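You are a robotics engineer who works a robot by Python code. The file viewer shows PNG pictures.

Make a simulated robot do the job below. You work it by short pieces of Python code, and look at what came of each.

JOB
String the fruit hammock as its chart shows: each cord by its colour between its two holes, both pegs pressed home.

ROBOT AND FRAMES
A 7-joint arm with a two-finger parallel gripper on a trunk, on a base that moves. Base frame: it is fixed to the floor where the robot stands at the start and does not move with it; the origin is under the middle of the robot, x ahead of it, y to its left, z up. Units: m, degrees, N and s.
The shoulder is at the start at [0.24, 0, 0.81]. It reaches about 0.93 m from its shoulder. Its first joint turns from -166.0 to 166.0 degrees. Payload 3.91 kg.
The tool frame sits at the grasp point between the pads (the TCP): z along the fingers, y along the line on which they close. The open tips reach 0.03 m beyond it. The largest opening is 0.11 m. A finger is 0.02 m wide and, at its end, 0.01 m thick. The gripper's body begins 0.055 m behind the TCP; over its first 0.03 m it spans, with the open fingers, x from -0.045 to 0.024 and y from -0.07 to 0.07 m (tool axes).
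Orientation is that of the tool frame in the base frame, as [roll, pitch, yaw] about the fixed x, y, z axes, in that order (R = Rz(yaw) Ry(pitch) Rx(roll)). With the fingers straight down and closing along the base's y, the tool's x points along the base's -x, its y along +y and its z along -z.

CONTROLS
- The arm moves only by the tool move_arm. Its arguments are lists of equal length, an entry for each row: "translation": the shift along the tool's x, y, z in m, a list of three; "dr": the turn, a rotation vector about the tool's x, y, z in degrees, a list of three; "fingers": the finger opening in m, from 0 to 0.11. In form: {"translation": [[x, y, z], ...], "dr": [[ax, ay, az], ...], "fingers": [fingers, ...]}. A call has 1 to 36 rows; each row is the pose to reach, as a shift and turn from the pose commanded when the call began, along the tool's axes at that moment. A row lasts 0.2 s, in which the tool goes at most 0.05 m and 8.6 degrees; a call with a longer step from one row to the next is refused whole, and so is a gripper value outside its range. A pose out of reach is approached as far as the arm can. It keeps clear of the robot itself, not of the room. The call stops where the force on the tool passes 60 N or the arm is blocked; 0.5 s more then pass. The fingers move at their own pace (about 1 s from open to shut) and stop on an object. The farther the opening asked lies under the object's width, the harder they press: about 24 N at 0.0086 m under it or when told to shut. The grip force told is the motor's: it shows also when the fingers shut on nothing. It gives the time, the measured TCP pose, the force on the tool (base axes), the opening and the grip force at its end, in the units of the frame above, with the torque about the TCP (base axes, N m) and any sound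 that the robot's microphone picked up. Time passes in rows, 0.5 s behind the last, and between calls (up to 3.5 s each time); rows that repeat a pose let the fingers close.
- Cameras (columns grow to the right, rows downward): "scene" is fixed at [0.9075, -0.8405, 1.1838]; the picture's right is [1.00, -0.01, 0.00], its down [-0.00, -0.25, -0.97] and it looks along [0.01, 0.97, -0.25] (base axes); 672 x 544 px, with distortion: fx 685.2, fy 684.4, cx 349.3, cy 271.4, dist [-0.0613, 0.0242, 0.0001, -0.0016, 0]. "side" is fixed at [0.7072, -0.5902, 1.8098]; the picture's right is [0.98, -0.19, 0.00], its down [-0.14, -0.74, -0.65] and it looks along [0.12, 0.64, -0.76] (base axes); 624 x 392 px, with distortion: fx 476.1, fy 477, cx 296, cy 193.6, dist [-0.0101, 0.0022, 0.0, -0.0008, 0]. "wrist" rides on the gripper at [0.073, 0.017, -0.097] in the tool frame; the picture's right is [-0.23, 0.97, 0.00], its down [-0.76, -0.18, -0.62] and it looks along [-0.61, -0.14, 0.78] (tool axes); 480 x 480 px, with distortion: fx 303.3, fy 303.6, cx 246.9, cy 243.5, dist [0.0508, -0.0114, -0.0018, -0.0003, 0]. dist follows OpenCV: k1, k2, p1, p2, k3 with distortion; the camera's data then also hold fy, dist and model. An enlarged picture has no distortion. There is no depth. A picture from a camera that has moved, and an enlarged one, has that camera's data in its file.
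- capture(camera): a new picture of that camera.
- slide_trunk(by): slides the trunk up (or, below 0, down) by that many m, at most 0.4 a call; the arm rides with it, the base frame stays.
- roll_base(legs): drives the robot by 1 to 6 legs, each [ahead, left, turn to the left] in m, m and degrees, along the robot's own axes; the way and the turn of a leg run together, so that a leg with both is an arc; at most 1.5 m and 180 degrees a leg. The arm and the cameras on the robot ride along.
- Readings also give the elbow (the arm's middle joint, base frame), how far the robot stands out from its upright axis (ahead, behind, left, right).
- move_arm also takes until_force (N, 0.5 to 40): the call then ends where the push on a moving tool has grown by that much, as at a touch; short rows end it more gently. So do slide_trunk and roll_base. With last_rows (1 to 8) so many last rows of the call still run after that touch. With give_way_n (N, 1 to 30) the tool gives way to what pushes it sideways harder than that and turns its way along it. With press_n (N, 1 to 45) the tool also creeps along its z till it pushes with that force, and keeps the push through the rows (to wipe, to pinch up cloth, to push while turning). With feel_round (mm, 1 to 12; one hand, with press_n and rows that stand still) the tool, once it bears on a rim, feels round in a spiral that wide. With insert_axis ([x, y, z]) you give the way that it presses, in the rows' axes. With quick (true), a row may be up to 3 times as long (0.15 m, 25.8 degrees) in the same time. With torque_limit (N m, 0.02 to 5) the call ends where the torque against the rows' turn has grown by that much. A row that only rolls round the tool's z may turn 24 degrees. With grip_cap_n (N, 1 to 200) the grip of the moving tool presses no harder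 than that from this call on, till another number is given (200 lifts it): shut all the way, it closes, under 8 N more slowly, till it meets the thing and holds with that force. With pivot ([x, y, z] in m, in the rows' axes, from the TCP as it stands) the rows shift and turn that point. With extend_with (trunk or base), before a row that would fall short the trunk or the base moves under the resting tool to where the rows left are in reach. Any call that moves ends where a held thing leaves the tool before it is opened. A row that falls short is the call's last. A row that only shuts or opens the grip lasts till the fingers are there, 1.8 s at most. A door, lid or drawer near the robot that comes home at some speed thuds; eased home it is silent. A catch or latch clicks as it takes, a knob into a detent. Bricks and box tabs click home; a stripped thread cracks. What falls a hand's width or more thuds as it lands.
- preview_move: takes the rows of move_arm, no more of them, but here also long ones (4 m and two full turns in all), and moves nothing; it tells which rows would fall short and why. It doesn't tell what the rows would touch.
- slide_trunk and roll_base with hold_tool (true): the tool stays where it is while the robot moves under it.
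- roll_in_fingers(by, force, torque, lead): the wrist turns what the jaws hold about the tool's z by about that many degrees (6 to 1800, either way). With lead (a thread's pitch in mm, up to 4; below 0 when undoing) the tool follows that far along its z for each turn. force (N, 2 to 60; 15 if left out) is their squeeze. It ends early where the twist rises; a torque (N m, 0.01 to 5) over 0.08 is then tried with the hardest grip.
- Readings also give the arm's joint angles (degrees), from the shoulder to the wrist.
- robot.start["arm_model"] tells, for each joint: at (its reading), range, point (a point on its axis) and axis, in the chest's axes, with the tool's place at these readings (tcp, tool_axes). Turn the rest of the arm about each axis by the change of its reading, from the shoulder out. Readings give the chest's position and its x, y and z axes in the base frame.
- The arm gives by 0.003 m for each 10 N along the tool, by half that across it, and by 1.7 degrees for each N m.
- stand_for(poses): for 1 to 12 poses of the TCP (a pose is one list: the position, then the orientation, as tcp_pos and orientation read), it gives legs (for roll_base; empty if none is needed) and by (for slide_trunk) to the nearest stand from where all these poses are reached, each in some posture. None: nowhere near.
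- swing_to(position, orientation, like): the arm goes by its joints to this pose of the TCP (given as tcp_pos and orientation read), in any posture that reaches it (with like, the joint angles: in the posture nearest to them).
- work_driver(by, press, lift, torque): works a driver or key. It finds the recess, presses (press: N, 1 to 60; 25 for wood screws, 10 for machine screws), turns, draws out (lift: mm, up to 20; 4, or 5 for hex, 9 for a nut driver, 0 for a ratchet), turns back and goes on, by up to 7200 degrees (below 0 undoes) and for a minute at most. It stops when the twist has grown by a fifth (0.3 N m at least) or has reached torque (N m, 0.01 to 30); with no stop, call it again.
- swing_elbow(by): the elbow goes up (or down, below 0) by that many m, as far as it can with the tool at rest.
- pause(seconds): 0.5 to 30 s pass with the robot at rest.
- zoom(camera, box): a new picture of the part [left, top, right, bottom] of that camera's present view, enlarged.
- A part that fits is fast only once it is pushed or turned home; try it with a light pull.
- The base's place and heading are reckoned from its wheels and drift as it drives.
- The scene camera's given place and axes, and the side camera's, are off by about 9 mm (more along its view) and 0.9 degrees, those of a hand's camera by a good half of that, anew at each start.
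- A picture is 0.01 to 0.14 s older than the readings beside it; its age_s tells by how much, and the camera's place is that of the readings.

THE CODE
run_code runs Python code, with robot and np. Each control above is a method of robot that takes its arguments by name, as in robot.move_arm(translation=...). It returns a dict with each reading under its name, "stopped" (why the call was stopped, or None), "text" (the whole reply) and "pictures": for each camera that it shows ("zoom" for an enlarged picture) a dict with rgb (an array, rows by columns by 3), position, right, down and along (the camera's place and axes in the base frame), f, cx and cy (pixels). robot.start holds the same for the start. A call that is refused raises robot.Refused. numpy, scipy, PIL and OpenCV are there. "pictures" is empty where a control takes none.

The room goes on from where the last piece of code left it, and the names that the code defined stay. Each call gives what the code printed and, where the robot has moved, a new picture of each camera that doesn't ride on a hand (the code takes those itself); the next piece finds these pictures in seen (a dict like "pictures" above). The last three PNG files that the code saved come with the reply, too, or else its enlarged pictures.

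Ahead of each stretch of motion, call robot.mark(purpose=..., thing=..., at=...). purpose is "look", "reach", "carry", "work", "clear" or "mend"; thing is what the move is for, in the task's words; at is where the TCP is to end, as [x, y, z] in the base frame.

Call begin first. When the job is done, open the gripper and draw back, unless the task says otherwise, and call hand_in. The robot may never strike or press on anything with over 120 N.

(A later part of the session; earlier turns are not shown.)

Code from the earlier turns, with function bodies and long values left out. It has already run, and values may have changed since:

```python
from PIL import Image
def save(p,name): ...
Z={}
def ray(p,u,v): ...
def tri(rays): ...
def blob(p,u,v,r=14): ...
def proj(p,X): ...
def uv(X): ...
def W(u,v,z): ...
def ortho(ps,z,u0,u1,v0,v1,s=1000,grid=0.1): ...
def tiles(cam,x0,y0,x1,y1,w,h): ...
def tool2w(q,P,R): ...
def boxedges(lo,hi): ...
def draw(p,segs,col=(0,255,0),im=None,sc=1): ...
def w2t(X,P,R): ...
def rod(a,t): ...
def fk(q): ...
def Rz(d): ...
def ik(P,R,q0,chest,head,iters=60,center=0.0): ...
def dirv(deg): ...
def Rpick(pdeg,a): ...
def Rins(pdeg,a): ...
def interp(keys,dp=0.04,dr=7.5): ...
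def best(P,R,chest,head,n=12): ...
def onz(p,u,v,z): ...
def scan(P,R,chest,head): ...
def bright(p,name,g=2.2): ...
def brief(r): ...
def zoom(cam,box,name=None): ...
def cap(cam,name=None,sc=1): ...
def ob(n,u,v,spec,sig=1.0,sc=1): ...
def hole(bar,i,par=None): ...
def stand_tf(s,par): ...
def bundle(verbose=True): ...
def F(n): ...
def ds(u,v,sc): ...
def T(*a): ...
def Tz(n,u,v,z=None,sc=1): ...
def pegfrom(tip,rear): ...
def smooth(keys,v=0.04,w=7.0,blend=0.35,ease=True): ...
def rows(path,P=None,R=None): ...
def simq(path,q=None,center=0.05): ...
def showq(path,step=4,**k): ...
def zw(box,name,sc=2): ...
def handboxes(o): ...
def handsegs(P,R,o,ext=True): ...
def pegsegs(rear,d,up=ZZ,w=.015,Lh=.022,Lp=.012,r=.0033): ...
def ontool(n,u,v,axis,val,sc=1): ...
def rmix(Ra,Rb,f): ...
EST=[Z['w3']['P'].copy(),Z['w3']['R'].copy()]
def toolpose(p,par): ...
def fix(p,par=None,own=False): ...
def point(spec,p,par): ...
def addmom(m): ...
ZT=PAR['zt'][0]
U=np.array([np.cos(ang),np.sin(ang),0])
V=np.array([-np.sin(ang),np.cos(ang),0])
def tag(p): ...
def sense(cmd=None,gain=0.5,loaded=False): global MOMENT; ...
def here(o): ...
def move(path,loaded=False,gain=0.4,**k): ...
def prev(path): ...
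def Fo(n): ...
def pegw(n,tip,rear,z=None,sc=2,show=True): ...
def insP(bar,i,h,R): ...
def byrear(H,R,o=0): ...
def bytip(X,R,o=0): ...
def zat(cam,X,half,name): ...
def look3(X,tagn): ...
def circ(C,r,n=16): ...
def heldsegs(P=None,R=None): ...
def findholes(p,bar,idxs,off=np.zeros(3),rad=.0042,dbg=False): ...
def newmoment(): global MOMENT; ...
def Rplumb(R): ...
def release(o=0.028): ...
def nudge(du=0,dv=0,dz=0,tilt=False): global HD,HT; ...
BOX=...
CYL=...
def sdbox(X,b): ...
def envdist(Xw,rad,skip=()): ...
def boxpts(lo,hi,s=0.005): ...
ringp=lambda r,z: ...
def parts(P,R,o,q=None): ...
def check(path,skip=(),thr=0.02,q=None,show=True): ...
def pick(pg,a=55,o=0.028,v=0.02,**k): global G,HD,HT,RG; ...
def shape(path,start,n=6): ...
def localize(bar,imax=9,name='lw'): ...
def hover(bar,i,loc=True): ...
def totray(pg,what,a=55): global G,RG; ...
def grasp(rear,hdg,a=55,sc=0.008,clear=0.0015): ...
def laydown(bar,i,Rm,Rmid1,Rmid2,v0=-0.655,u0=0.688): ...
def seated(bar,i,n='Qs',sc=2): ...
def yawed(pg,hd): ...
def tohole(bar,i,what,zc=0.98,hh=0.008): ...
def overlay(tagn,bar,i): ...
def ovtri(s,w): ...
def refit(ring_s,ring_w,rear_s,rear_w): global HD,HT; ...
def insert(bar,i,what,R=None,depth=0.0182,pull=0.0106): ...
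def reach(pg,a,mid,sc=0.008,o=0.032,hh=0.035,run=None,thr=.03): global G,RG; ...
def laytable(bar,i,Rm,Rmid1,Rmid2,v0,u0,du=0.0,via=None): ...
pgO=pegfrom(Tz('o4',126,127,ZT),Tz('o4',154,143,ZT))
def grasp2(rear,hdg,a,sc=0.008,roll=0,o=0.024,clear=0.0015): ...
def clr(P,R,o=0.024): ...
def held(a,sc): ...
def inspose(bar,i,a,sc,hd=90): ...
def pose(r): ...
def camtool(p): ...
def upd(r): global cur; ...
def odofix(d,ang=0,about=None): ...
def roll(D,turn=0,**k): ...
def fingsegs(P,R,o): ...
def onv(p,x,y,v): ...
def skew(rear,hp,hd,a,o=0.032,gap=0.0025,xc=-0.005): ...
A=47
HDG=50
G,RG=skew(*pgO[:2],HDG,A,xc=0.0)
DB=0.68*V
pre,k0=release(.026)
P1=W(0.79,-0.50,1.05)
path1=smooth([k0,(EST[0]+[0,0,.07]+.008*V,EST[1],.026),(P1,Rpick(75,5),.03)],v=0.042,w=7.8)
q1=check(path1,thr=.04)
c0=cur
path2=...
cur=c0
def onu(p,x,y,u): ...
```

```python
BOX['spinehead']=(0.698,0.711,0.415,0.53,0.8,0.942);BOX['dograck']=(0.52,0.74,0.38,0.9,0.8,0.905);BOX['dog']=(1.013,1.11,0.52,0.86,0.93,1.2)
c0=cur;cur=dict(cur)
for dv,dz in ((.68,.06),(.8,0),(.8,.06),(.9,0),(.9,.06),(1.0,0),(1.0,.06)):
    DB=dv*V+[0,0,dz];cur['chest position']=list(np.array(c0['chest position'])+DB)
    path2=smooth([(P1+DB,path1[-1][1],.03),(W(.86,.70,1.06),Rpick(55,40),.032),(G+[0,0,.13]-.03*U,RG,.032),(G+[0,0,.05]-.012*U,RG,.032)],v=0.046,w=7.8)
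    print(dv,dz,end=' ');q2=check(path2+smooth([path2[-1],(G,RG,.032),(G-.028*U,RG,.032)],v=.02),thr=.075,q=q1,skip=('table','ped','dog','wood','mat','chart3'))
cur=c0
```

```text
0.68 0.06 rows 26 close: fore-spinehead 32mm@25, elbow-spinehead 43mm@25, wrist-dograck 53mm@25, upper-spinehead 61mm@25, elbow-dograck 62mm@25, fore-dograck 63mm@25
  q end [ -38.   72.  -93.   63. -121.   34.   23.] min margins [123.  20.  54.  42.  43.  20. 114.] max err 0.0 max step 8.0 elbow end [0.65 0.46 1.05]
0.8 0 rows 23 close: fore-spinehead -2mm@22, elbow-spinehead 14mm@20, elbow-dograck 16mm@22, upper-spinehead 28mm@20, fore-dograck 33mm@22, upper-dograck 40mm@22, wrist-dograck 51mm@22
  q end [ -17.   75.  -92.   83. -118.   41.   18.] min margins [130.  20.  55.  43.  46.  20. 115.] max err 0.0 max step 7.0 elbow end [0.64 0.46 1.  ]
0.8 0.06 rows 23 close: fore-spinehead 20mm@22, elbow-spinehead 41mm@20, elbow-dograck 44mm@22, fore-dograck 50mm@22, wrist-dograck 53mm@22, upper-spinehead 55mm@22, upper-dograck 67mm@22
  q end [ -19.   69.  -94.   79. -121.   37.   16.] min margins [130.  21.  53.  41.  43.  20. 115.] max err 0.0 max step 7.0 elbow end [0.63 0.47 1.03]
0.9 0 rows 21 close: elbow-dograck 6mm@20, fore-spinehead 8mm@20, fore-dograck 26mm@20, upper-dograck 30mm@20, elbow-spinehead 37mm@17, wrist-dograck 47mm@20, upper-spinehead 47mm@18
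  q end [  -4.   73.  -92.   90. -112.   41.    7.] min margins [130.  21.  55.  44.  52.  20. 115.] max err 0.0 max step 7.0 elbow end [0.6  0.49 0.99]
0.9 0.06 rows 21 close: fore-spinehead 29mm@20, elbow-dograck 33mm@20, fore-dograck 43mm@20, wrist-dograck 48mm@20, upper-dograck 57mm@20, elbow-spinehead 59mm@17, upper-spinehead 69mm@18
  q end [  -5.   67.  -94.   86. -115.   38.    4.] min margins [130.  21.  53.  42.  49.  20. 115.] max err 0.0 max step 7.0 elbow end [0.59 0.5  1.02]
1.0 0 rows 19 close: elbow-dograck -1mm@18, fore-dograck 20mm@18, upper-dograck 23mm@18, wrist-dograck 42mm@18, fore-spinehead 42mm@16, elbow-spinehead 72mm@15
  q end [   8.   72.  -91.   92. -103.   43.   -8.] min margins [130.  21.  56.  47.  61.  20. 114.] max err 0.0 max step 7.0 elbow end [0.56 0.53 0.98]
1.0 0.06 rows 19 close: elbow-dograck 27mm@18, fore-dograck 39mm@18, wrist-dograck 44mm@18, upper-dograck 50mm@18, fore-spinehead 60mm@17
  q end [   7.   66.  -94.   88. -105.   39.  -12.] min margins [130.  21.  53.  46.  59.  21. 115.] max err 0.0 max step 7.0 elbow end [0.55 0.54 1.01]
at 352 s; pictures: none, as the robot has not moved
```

```python
DB=0.70*V
robot.mark(purpose='clear',thing='white cord 2-B, peg in B',at=P1.round(3).tolist())
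move(pre+path1,gain=0.7)
robot.mark(purpose='reach',thing='orange cord by the pedestal, left peg',at=G.round(3).tolist())
r=roll(DB);print([l for l in r['text'].split('\n') if 'bump' in l or 'crawl' in l or 'heard' in l])
zw([0,0,480,480],'w')
```

```text
t 356.0 stop None uvz [ 0.7892 -0.5017  1.0504] ori [180.0, -5.0, 114.7] F [-0.2, 0.3, 0.8] Tq [0.02, -0.02, 0.0] open 0.0298 grip 0.2
   q [34.0, 101.6, -79.3, 85.1, -74.7, 99.1, -60.4] elbow [ 0.44 -0.57  1.18] chest [0.2881, 0.0069, 1.098] base [0.1495, 0.0106, -0.2]
   tcp-cmd [-0.8 -1.7  0.4] cam-cmd [1.5 0.1 1. ] rot [-0.06 -0.02 -0.15]
t 360.8 stop None uvz [0.788  0.1925 1.0495] ori [-179.9, -4.9, 114.4] F [1.3, -0.2, -0.3] Tq [0.04, 0.01, 0.0] open 0.0298 grip 0.2
   q [33.9, 101.7, -79.3, 85.0, -74.8, 99.1, -60.4] elbow [0.43 0.13 1.18] chest [-0.1575, 0.5427, 1.0971] base [-0.2972, 0.5441, -0.3]
[]
at 361 s; pictures: scene, side, w.png
```

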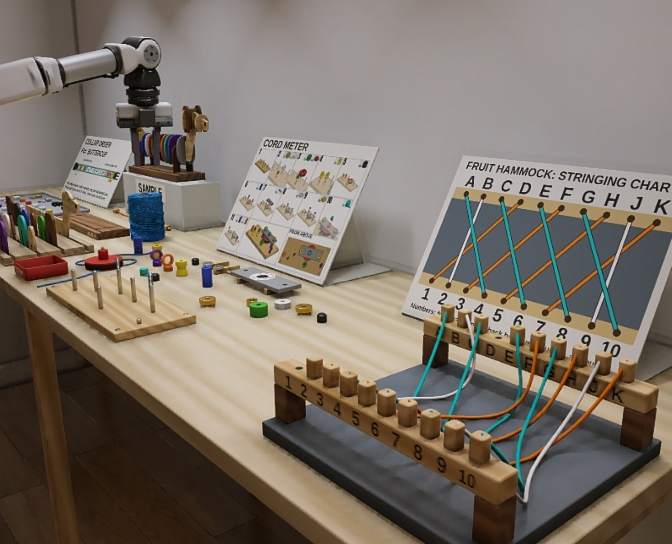

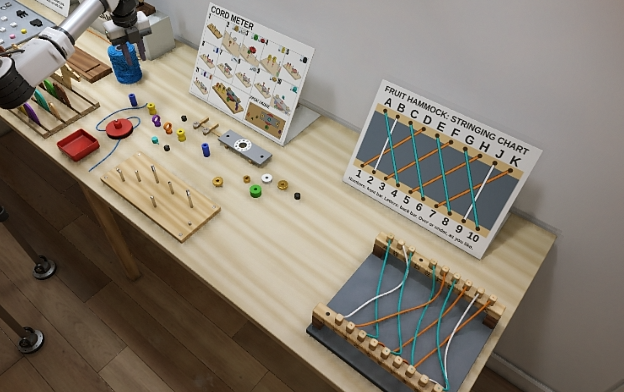

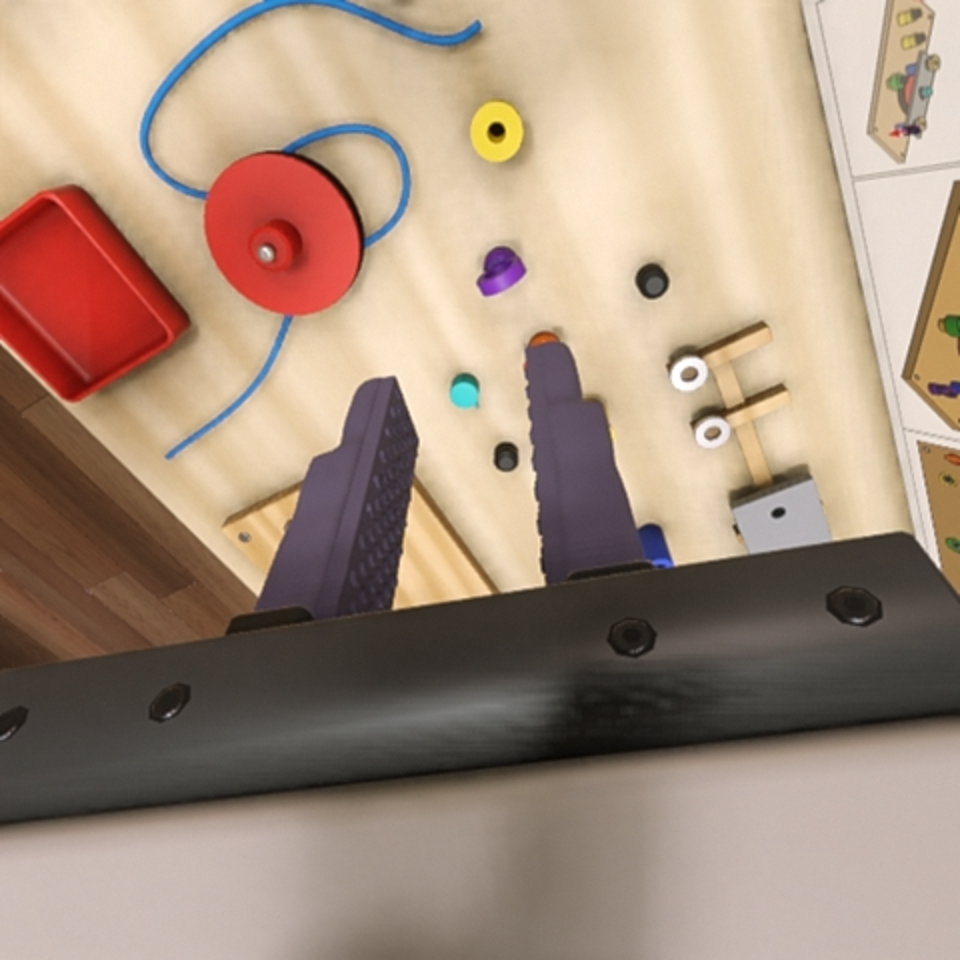

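```python
D=[]
for nm,px in (('y2',(497,131)),('cap1',(652,283)),('cap2',(505,458)),('cap3',(464,391))):
    c=CYL[nm];X=uv(Tz('w',*px,c[3],sc=2));D.append(np.array(c[:2])-X[:2]);print(nm,(D[-1]*1e3).round(1))
P2=G+[0,0,.15]-.04*U
path2=smooth([here(.03),(W(.85,.64,1.06),Rpick(56,38),.032),(P2,RG,.032)],v=0.046,w=7.8)
q2=check(path2,thr=.1);prev(path2)
```

```text
y2 [-7.9 -6.6]
cap1 [ 4.  -5.8]
cap2 [-9.4 -8.6]
cap3 [-3.5  0.7]
rows 17 close: finger-ped 50mm@16, finger-dog 54mm@16, body-dog 62mm@16, cam-dog 65mm@16, finger-chart3 69mm@16, elbow-spinehead 72mm@16, fore-spinehead 93mm@16, upper-spinehead 96mm@16, body-ped 98mm@16
  q end [ -32.   88.  -84.   77. -111.   51.   24.] min margins [131.  22.  63.  43.  53.  18. 115.] max err 0.0 max step 7.0 elbow end [0.66 0.44 1.09]
17 every row is in reach
at 361 s; pictures: scene, side
```

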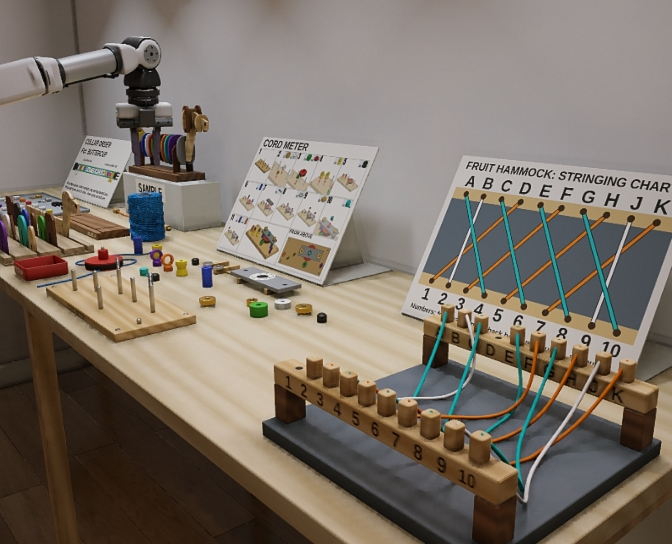

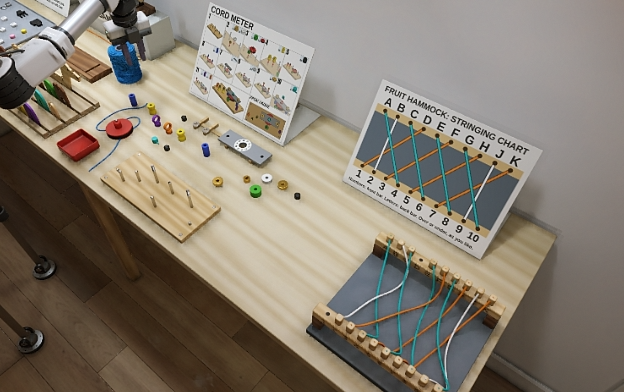

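```python
move(path2,gain=.7);zw([100,60,400,360],'w')
```

```text
t 365.2 stop None uvz [0.9244 0.8758 0.979 ] ori [179.6, -46.8, 90.1] F [-0.1, 0.6, 0.3] Tq [0.04, 0.0, 0.01] open 0.0307 grip 0.1
   q [-31.4, 94.4, -92.1, 77.3, -104.5, 45.3, 26.6] elbow [0.67 0.44 1.12] chest [-0.158, 0.5432, 1.0972] base [-0.2974, 0.5443, -0.3]
   tcp-cmd [ 0.6  0.7 -0.9] cam-cmd [ 2.  -0.3  0.4] rot [-0.3  -0.11 -0.04]
at 365 s; pictures: scene, side, w.png
```

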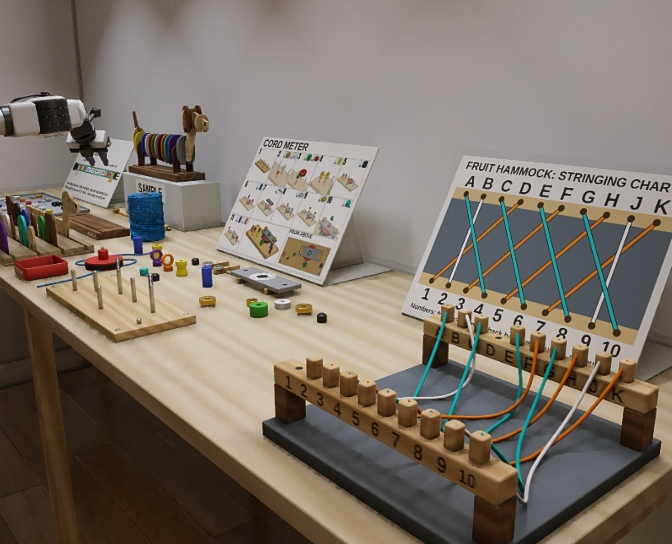

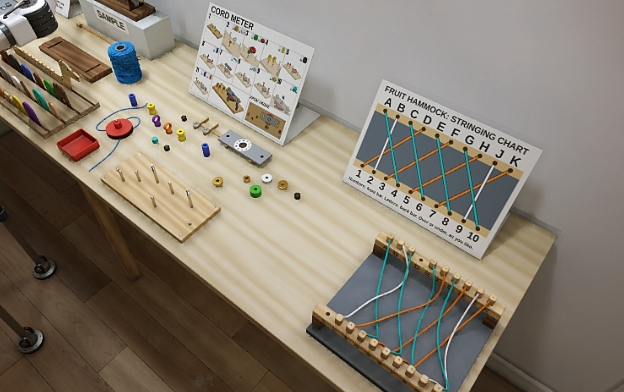

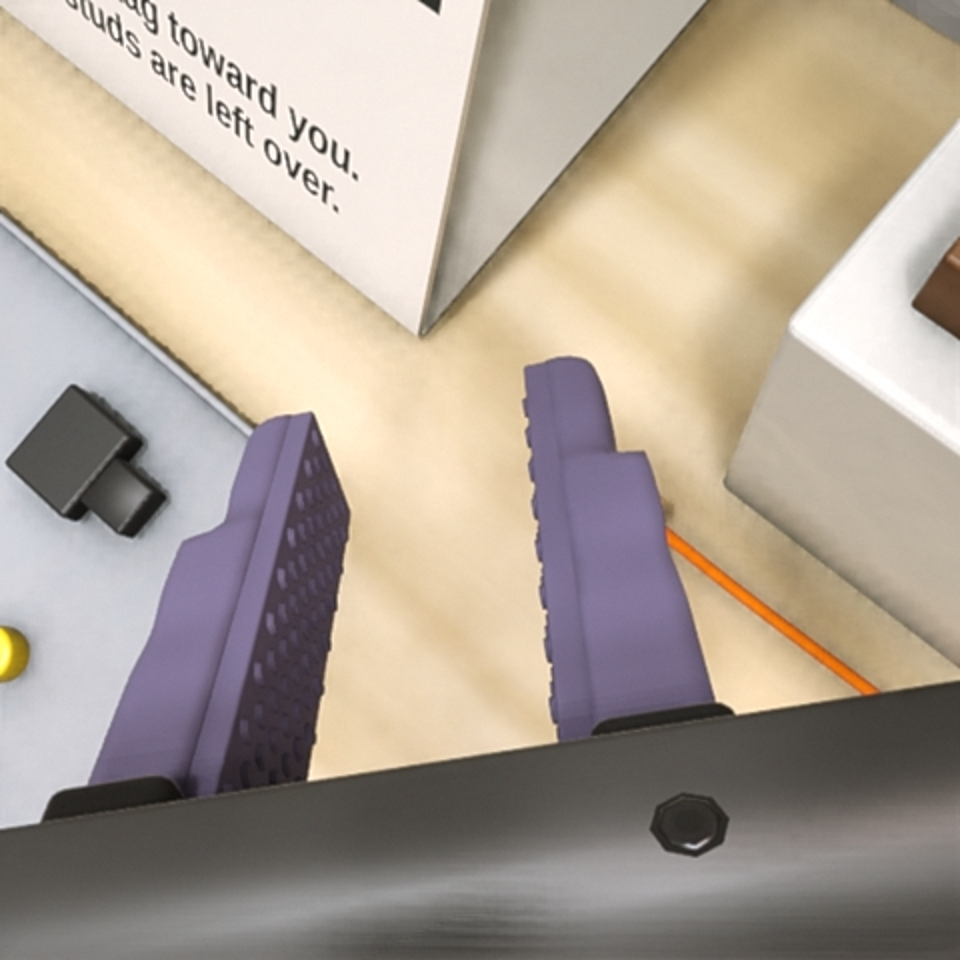

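```python
print('ped foot',uv(Tz('w',725,484,.8,sc=2)).round(4),'edge',uv(Tz('w',955,668,.8,sc=2)).round(4),'top',uv(Tz('w',790,328,.928,sc=2)).round(4),'dogbase',uv(Tz('w',912,305,.93,sc=2)).round(4))
print('chart3',uv(Tz('w',421,337,.802,sc=2)).round(4),'cord',uv(Tz('w',667,533,.8066,sc=2)).round(4),uv(Tz('w',872,690,.802,sc=2)).round(4))
path3=smooth([here(.032),(G+[0,0,.05]-.012*U,RG,.032),(G,RG,.032),(G-.028*U,RG,.032)],v=.03)
check(path3,thr=.07)
```

```text
ped foot [0.9994 0.8653 0.8   ] edge [0.9978 0.7803 0.8   ] top [0.9985 0.8652 0.928 ] dogbase [1.0135 0.8512 0.93  ]
chart3 [0.9762 0.9718 0.802 ] cord [0.9754 0.8685 0.8066] [0.9775 0.794  0.802 ]
rows 8 close: finger-table 2mm@6, finger-ped 5mm@5, body-ped 10mm@5, fore-spinehead 15mm@7, body-wood 16mm@7, elbow-spinehead 17mm@7, cam-dog 28mm@5, finger-wood 29mm@7, finger-mat 29mm@7, cam-ped 30mm@5, body-dog 33mm@4, upper-spinehead 37mm@7, elbow-dograck 40mm@7, body-table 41mm@6, finger-dog 42mm@2, finger-chart3 48mm@5, fore-dograck 48mm@7, wrist-dograck 53mm@7, upper-dograck 65mm@7
  q end [ -34.   79.  -95.   70. -117.   37.   25.] min margins [128.  32.  52.  61.  47.  70. 146.] max err 0.0 max step 5.0 elbow end [0.66 0.45 1.02]
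at 365 s; pictures: none, as the robot has not moved
```

```python
odofix(0.0043*V+0.0003*U)
E0=(EST[0].copy(),EST[1].copy())
r=robot.swing_elbow(by=0.10);upd(r);brief(r);sense(E0,0.6)
path3=smooth([here(.034),(G+[0,0,.09]-.016*U,RG,.034),(G+[0,0,.042]-.006*U,RG,.034)],v=.03)
check(path3+smooth([path3[-1],(G,RG,.032),(G-.028*U,RG,.032)],v=.02),thr=.07)
```

```text
t 366.5 stop None uvz [0.925  0.8797 0.9791] ori [179.6, -46.8, 90.2] F [0.2, 0.0, 1.0] Tq [-0.02, 0.02, 0.0] open 0.0307 grip 0.0
   q [-36.6, 113.4, -118.3, 77.3, -80.8, 25.7, 28.1] elbow [0.64 0.46 1.23] chest [-0.1578, 0.5432, 1.0968] base [-0.2973, 0.5443, -0.3]
   tcp-cmd [ 0.   0.2 -0.6] cam-cmd [ 1.4 -0.8  0.7] rot [-0.08 -0.06  0.03]
rows 10 close: finger-table 2mm@8, finger-ped 4mm@6, body-ped 10mm@6, body-wood 16mm@9, cam-dog 27mm@6, body-dog 28mm@4, finger-wood 29mm@9, finger-mat 29mm@9, fore-spinehead 30mm@9, cam-ped 30mm@7, elbow-spinehead 34mm@9, finger-dog 36mm@2, body-table 41mm@8, finger-chart3 48mm@6, wrist-dograck 52mm@9, upper-spinehead 56mm@9, elbow-dograck 62mm@9, fore-dograck 63mm@9
  q end [ -33.   83. -100.   71. -114.   34.   28.] min margins [128.  16.  33.  63.  50.  81. 144.] max err 0.0 max step 6.0 elbow end [0.66 0.45 1.05]
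at 367 s; pictures: scene, side
```

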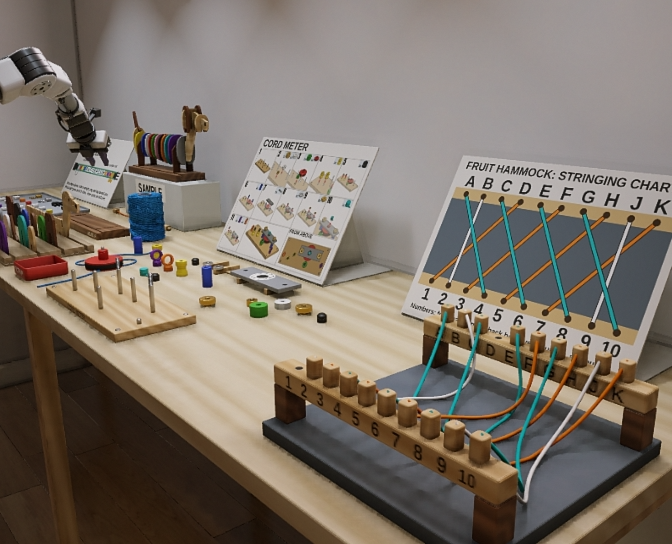

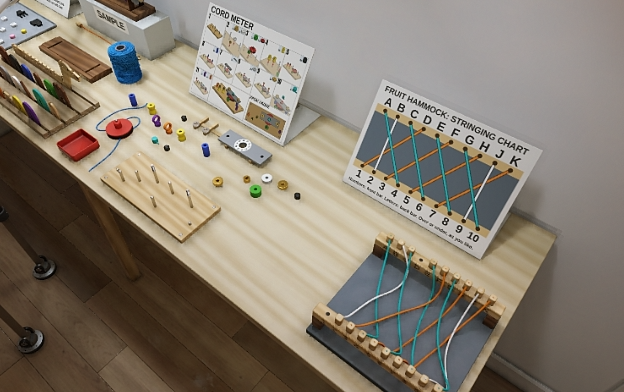

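```python
move(path3,gain=.7);zw([155,110,405,360],'pw');zoom('scene',[60,150,160,240],'g1');zoom('side',[45,0,125,55],'g2')
```

```text
t 368.4 stop None uvz [0.957  0.8751 0.871 ] ori [-179.6, -47.2, 89.5] F [-0.4, -0.5, -0.3] Tq [0.0, 0.02, -0.03] open 0.0341 grip 0.1
   q [-38.9, 99.5, -119.9, 67.9, -88.0, 21.1, 25.3] elbow [0.66 0.48 1.14] chest [-0.158, 0.5432, 1.0975] base [-0.2974, 0.5443, -0.3]
   tcp-cmd [-0.8  0.  -0.9] cam-cmd [-0.9 -0.7 -0.6] rot [0.36 0.05 0.02]
at 368 s; pictures: scene, side, pw.png, g1.png, g2.png
```

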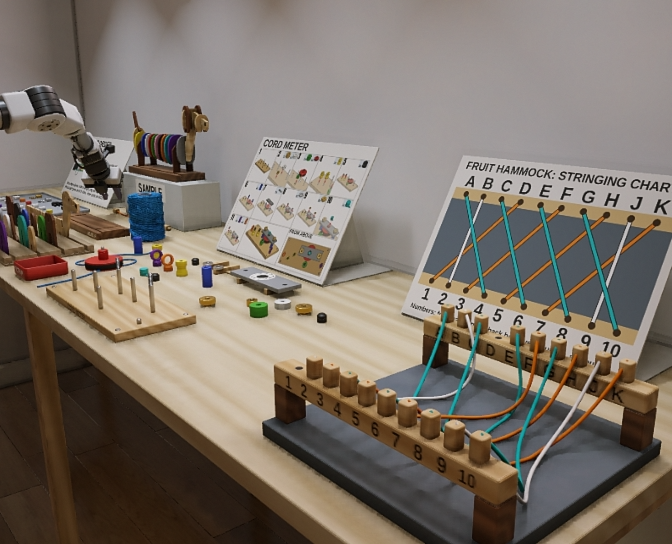

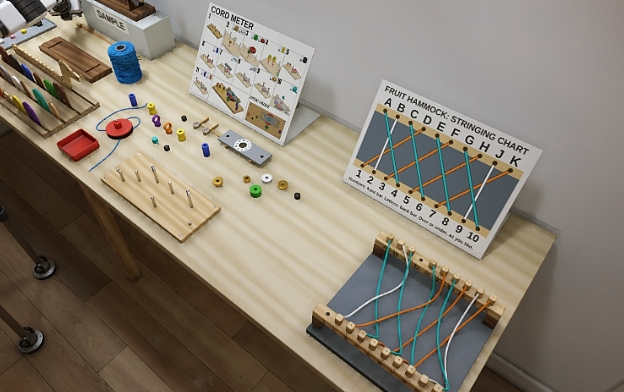

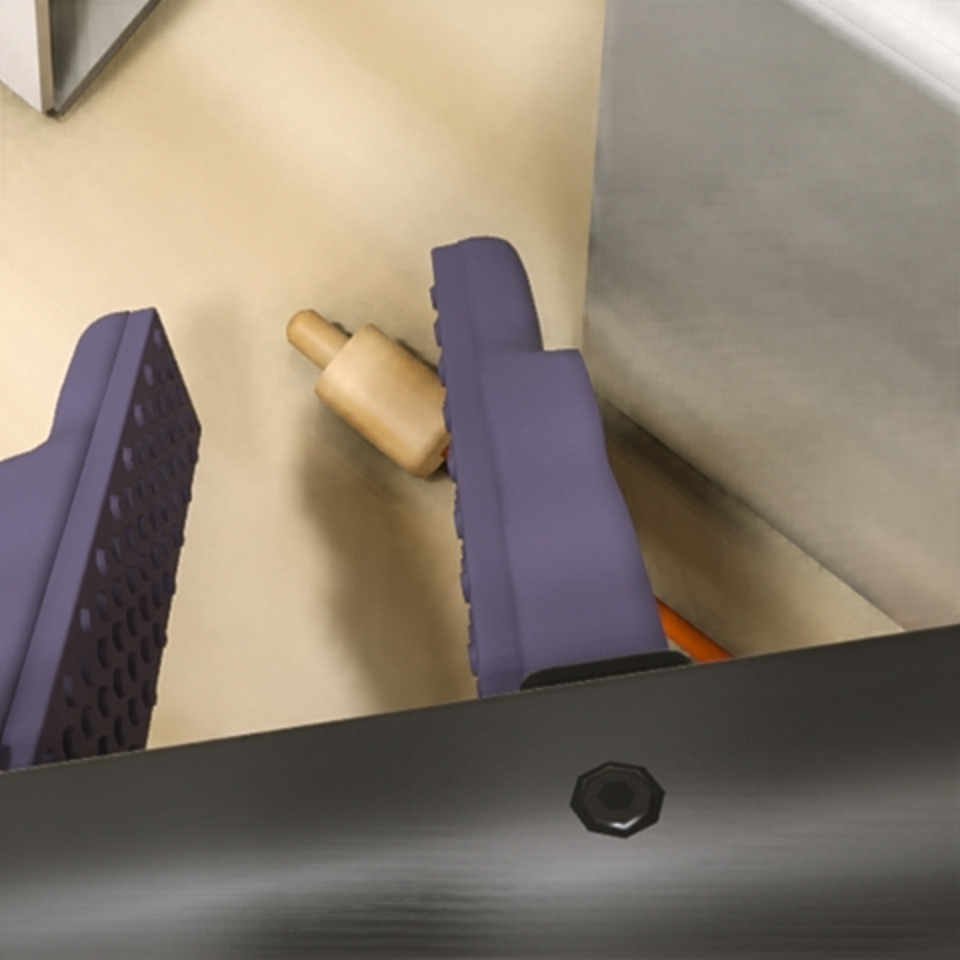

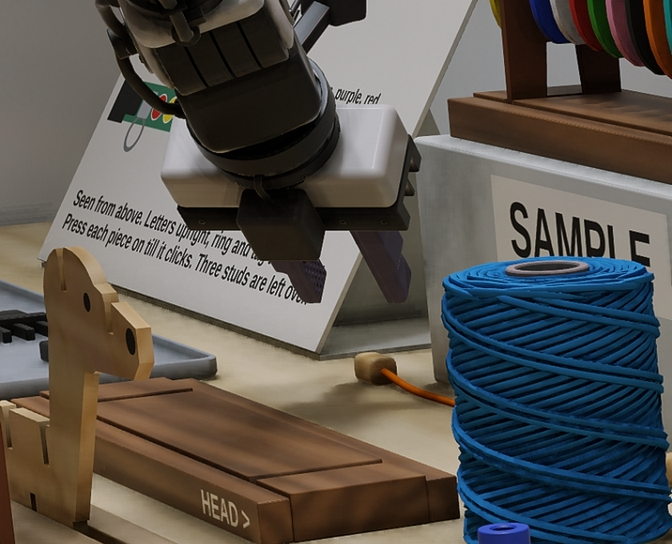

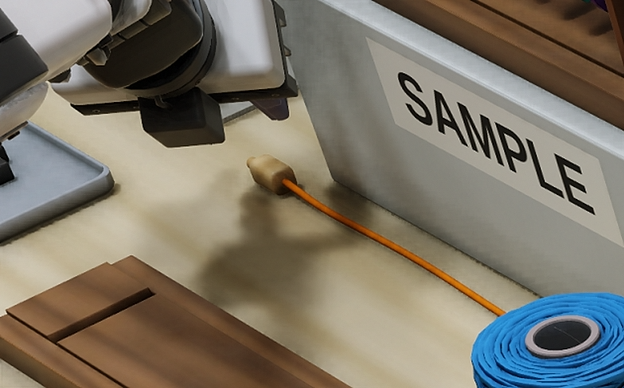

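```python
pgn=pegw('pw',(294,320),(452,443))
im=draw(Fo('pw'),pegsegs(pgn[0],dirv(pgn[1]),r=.0035),sc=2);Image.fromarray(im[200:600,200:700]).resize((1000,800),Image.BICUBIC).save('pw2.png')
print('foot',uv(onz(Fo('pw'),*ds(583,384,2),.8)).round(4),uv(onz(Fo('pw'),*ds(905,630,2),.8)).round(4))
for gap,xc,o in ((.0025,0,.032),(.002,0.002,.032),(.0015,0.002,.032)):
    G_,R_=skew(*pgn[:2],HDG,A,o=o,gap=gap,xc=xc);print(gap,xc,uv(G_).round(4),clr(G_,R_,o))
```

```text
peg [0.9769 0.8775 0.8076] [9.1399e+01 3.4500e-02]
foot [0.9992 0.8682 0.8   ] [0.9999 0.8045 0.8   ]
0.0025 0 [0.9658 0.8778 0.8299] finger-ped 3 body-ped 6 cam-dog 23
0.002 0.002 [0.9667 0.8797 0.8299] finger-ped 2 body-ped 5 cam-dog 23
0.0015 0.002 [0.9664 0.88   0.8299] finger-ped 2 body-ped 5 cam-dog 23
at 368 s; pictures: pw2.png
```

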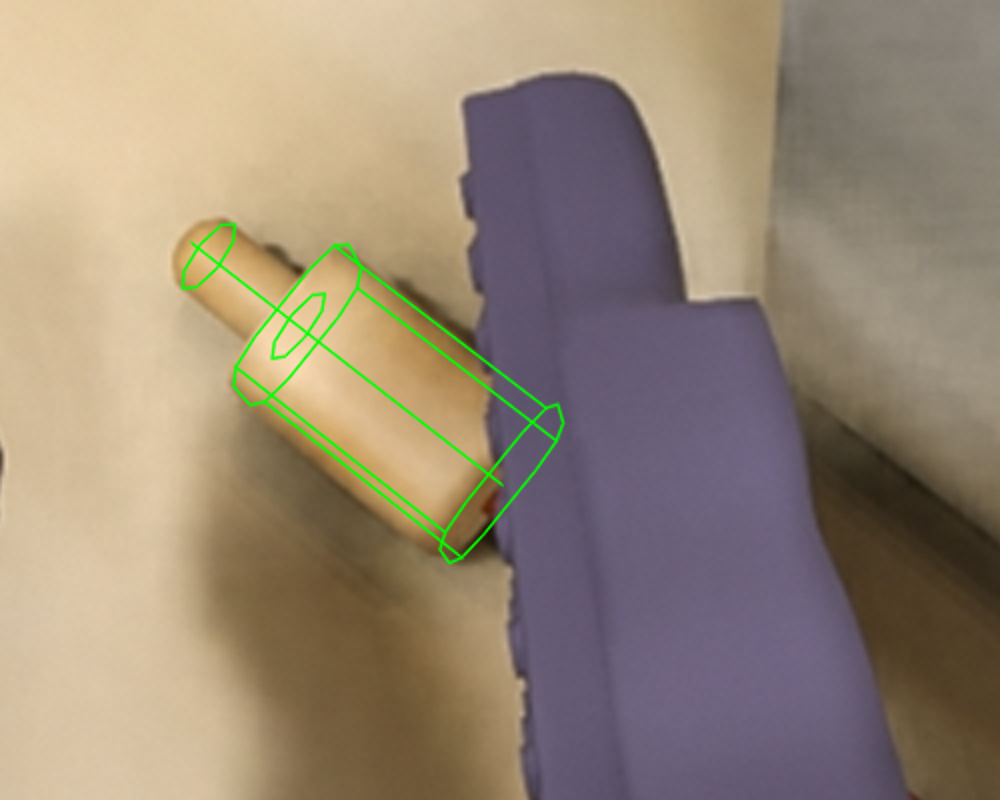

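```python
BOX['ped']=(0.9992,1.12,0.472,0.8685,0.8,0.93)
HDG=47;pgn=(W(.9767,.8773,ZT),90.5)
G,RG=skew(*pgn,HDG,A,o=.034,gap=.002,xc=0.001);print(clr(G,RG,.034))
SW=0.030*dirv(168)
path=smooth([here(.034),(G+[0,0,.018],RG,.034),(G,RG,.034)],v=.008)+smooth([(G,RG,.034),(G+SW,RG,.034)],v=.006)
check(path,thr=.03)
robot.mark(purpose='reach',thing='orange cord by the pedestal, left peg',at=(G+SW).round(3).tolist())
move(path,until_force=6,gain=.5);zw([165,130,355,320],'pw')
```

```text
finger-ped 4 body-ped 10 cam-dog 26
rows 14 close: finger-table 2mm@6, finger-ped 4mm@4, body-ped 10mm@4, body-wood 16mm@11, finger-mat 20mm@13, fore-spinehead 25mm@13, elbow-spinehead 25mm@13, cam-dog 26mm@4, cam-ped 26mm@6, body-dog 29mm@0
  q end [ -35.   81.  -98.   70. -120.   37.   33.] min margins [126.  27.  31.  61.  44.  78. 139.] max err 0.0 max step 4.0 elbow end [0.66 0.47 1.04]
t 372.0 stop None uvz [0.936  0.8875 0.8299] ori [179.8, -47.2, 87.0] F [-0.8, 0.4, -0.5] Tq [0.03, 0.01, -0.01] open 0.0341 grip 0.0
   q [-41.0, 97.4, -122.5, 70.5, -108.4, 21.0, 48.1] elbow [0.66 0.5  1.12] chest [-0.1587, 0.5434, 1.0966] base [-0.2974, 0.5443, -0.3]
   tcp-cmd [0.4 1.4 0. ] cam-cmd [1.3 1.1 0.9] rot [ 0.05 -0.25  0.07]
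at 372 s; pictures: scene, side, pw.png
```

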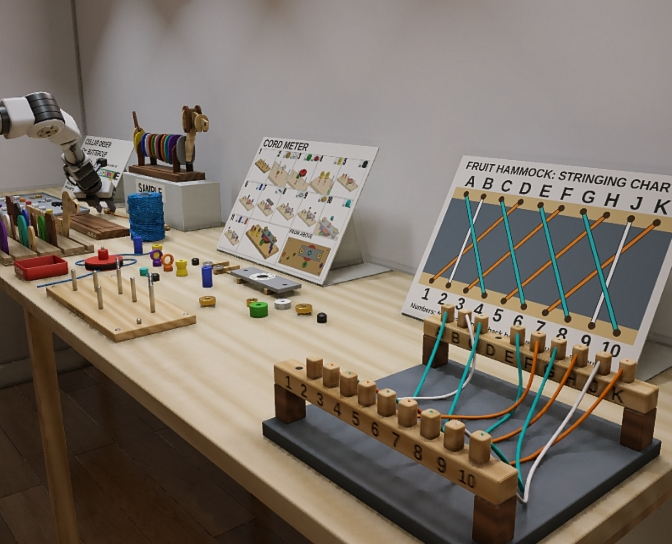

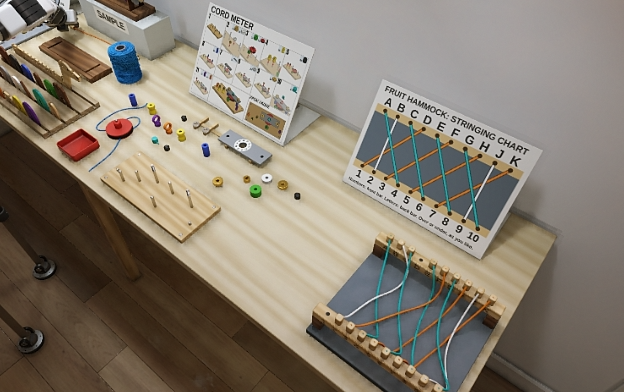

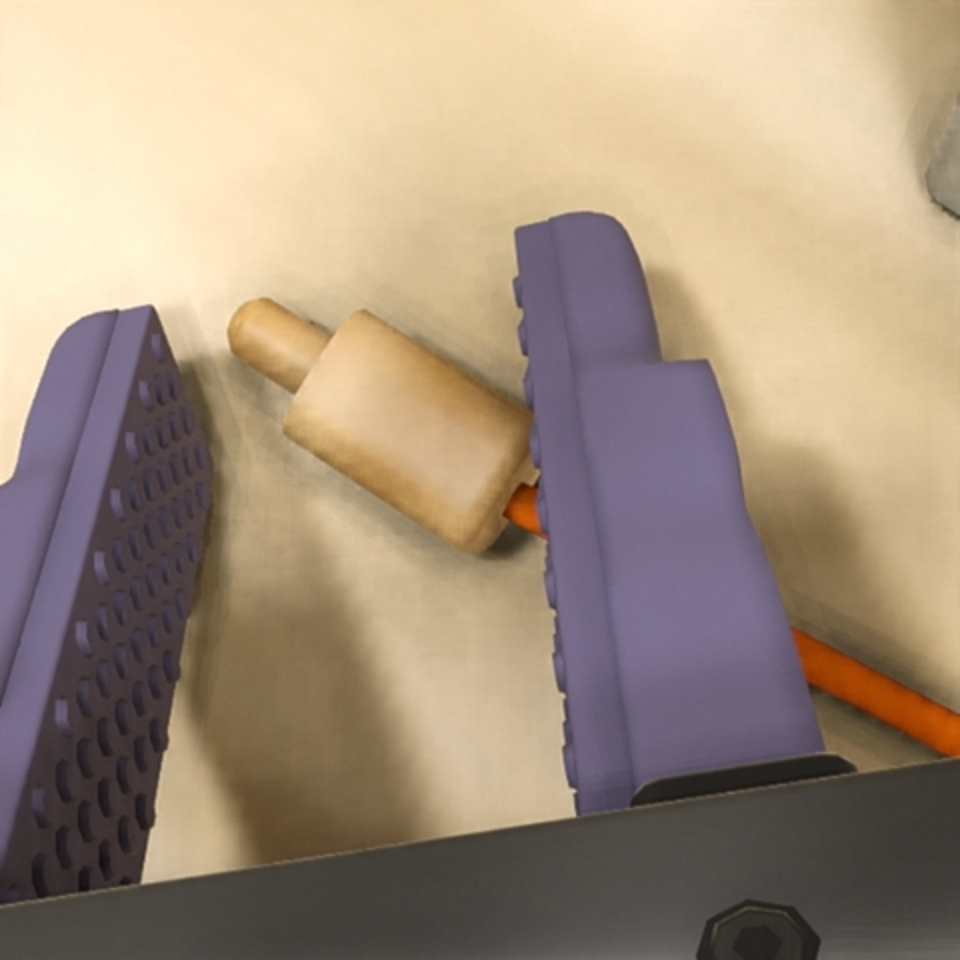

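```python
pgn=pegw('pw',(236,322),(512,503))
print('tray corner',uv(Tz('g2',113,182,.81)).round(3),uv(Tz('g2',95,197,.805)).round(3),'wood corner',uv(Tz('g2',132,256,.825)).round(3),'ped',uv(onz(Fo('pw'),*ds(928,197,2),.8)).round(4))
Cn=EST[0]-0.01*EST[1][:,0]+0.03*EST[1][:,2];Kp=Cn+0.017*dirv(HDG-90);print('C',uv(Cn).round(4),'Kp',uv(Kp).round(4))
def padpose(K,hd,a,o):
    R=Rpick(hd,a);C=K-o/2*dirv(hd-90);return (C+0.01*R[:,0]-0.03*R[:,2],R,o)
for uf,hf in ((.930,95),(.927,97),(.934,90)):
    Kf=W(uf,.885,Kp[2]);print(uf,hf)
    for f in (0,.2,.4,.6,.8,1):
        P_,R_,o_=padpose(Kp+(Kf-Kp)*min(1,f*1.05),HDG+(hf-HDG)*f,A,.034-.008*f);print('  ',f,clr(P_,R_,o_))
```

```text
peg [0.9484 0.8817 0.8076] [9.32726e+01 3.42000e-02]
tray corner [0.91  0.947 0.81 ] [0.898 0.95  0.805] wood corner [0.862 0.843 0.825] ped [0.9988 0.8682 0.8   ]
C [0.9464 0.8978 0.8024] Kp [0.9588 0.8862 0.8024]
0.93 95
   0 body-wood 17 finger-mat 20 finger-ped 31
   0.2 body-wood 17 finger-mat 19 finger-wood 27
   0.4 body-wood 17 finger-wood 21 finger-mat 25
   0.6 finger-wood 18 body-wood 19 body-ped 28
   0.8 finger-wood 17 body-wood 25 body-ped 26
   1 finger-wood 18 body-ped 19 body-wood 25
0.927 97
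   0 body-wood 17 finger-mat 20 finger-ped 31
   0.2 body-wood 17 finger-mat 19 finger-wood 26
   0.4 body-wood 17 finger-wood 20 finger-mat 25
   0.6 finger-wood 17 body-wood 19 body-ped 29
   0.8 finger-wood 15 body-wood 25 body-ped 27
   1 finger-wood 15 body-ped 19 body-wood 25
0.934 90
   0 body-wood 17 finger-mat 20 finger-ped 31
   0.2 body-wood 17 finger-mat 19 finger-wood 28
   0.4 body-wood 17 finger-wood 23 finger-mat 24
   0.6 body-wood 18 finger-wood 20 body-ped 28
   0.8 finger-wood 19 body-wood 23 body-ped 25
   1 finger-wood 20 body-ped 22 body-wood 25
at 372 s; pictures: none, as the robot has not moved
```

```python
Kf=W(.940,.8858,Kp[2]);hf=91
fs=[.07,.2,.35,.5,.65,.8,.93,1]
path=[padpose(Kp+(Kf-Kp)*f,HDG+(hf-HDG)*f,A,.034-.008*f) for f in fs];check(path,thr=.03)
robot.mark(purpose='reach',thing='orange cord by the pedestal, left peg',at=path[-1][0].round(3).tolist())
move(path,gain=.5);zw([165,130,355,320],'pw')
```

```text
rows 8 close: finger-table 2mm@0, fore-spinehead 6mm@7, elbow-spinehead 10mm@6, body-ped 15mm@7, body-wood 17mm@0, wrist-ped 17mm@7, finger-mat 19mm@0, finger-wood 24mm@4, wrist-dog 25mm@7, elbow-dograck 26mm@7, upper-spinehead 27mm@7
  q end [-39.  75. -83.  46. -66.  56. -60.] min margins [125.  29.  29.  44.  61.  59. 112.] max err 0.0 max step 20.0 elbow end [0.65 0.49 1.01]
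t 374.3 stop None uvz [0.9266 0.8706 0.8296] ori [-179.3, -46.9, 130.3] F [0.2, 0.1, -1.2] Tq [0.0, 0.01, 0.01] open 0.0257 grip 0.0
   q [-38.7, 78.0, -88.9, 46.8, -59.1, 53.5, -61.0] elbow [0.66 0.48 1.02] chest [-0.1587, 0.5434, 1.0966] base [-0.2974, 0.5443, -0.3]
   tcp-cmd [-0.7  0.1 -0.5] cam-cmd [-0.8 -0.1  0.1] rot [-0.09  0.45  0.03]
at 374 s; pictures: scene, side, pw.png
```

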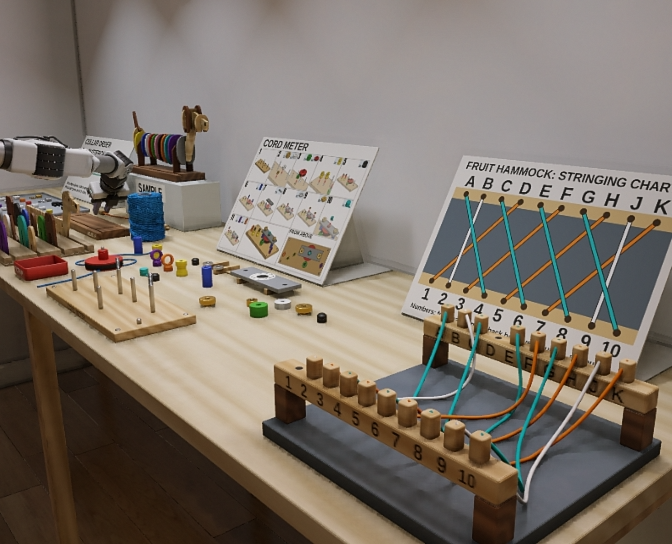

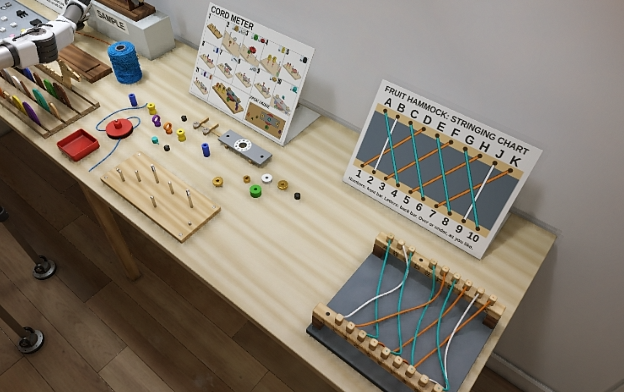

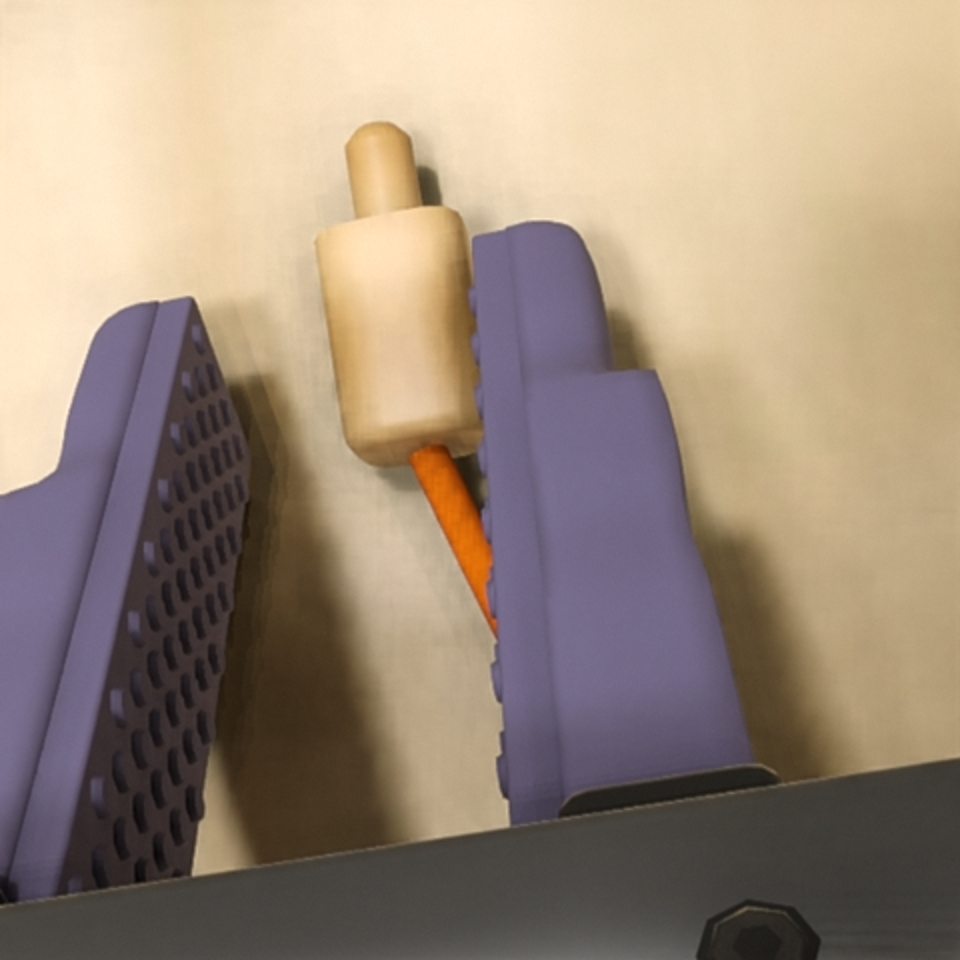

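```python
r1old,r2old=Z['r1'],Z['r2']
zoom('scene',[0,120,130,240],'r3');zoom('scene',[0,170,130,290],'r1n');zoom('side',[0,30,130,160],'r2n')
Image.fromarray(np.vstack([np.hstack([np.asarray(r1old['rgb'])[60:380,150:480],np.asarray(Z['r1n']['rgb'])[60:380,150:480]]),np.hstack([np.asarray(r2old['rgb'])[40:360,150:480],np.asarray(Z['r2n']['rgb'])[40:360,150:480]])])).save('cmp.png')
qq=np.array(cur['joint angles'])
for nm,(X,rad) in parts(*EST,.026,qq).items():
    d=envdist(X,rad);print(nm,{k:round(v*1e3) for k,v in d.items() if v<.04})
```

```text
finger {'table': 2, 'wood': 26}
body {'ped': 15, 'dog': 34, 'wood': 26}
cam {'ped': 39}
wrist {'ped': 19, 'dog': 27}
fore {'spinehead': 16}
elbow {'dograck': 38, 'spinehead': 16}
upper {'spinehead': 36}
at 374 s; pictures: r1n.png, r2n.png, cmp.png
```

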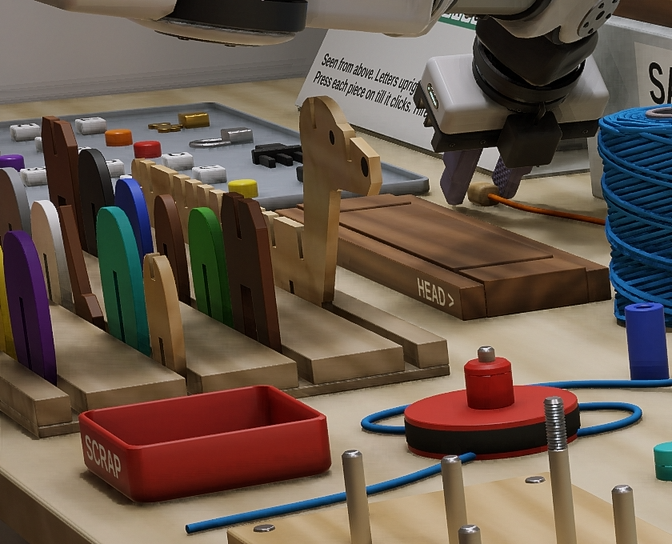

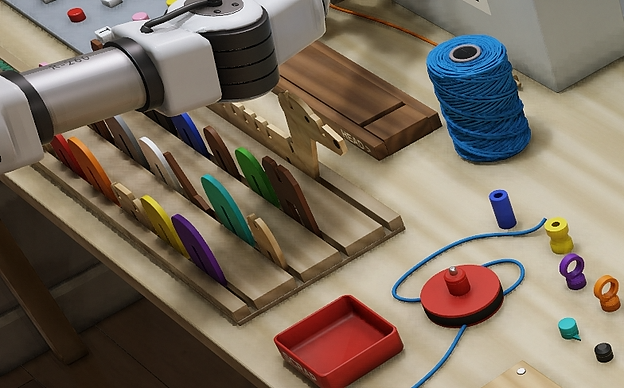

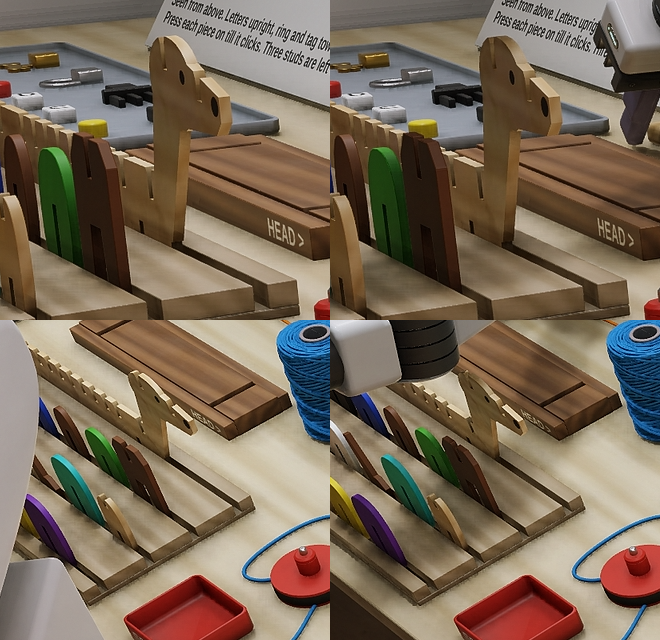

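```python
pgn=pegw('pw',(379,126),(428,449))
Cn=EST[0]-0.01*EST[1][:,0]+0.03*EST[1][:,2];print('C',uv(Cn).round(4),'sc',((Cn-pgn[0])@dirv(91)).round(4),'lat',((pgn[0]-Cn)@dirv(1)).round(4))
P_,R_=EST[0].copy(),EST[1].copy()
robot.mark(purpose='reach',thing='orange cord by the pedestal, left peg',at=P_.round(3).tolist())
move([(P_,R_,0.0)],gain=.3)
HD=np.array([np.cos(np.radians(A)),0,np.sin(np.radians(A))]);HT=R_.T@(pgn[0]+0.0345*dirv(91)-P_);HT[1]=0.0003;print(HT)
zw([175,140,325,290],'hw');Image.fromarray(draw(Fo('hw'),heldsegs(),sc=2)).save('hw.png');RI=Rins(90,A)
```

```text
peg [0.9319 0.8821 0.8076] [9.05271e+01 3.42000e-02]
C [0.9265 0.8856 0.8022] sc 0.0036 lat 0.0054
t 375.1 stop None uvz [0.9266 0.8704 0.8298] ori [-179.3, -46.9, 130.2] F [0.6, -0.5, 0.4] Tq [-0.02, 0.03, 0.0] open 0.0138 grip 24.1
   q [-38.7, 78.0, -88.9, 46.8, -59.1, 53.4, -61.0] elbow [0.66 0.48 1.02] chest [-0.1587, 0.5434, 1.0966] base [-0.2974, 0.5443, -0.3]
   >> mean force: [-0.12, 0.19, 0.03]
   tcp-cmd [-0.3 -0.  -0.2] cam-cmd [-0.3 -0.2  0.3] rot [-0.05  0.22 -0.05]
[0.01504128 0.0003     0.04893765]
at 375 s; pictures: scene, side, hw.png
```

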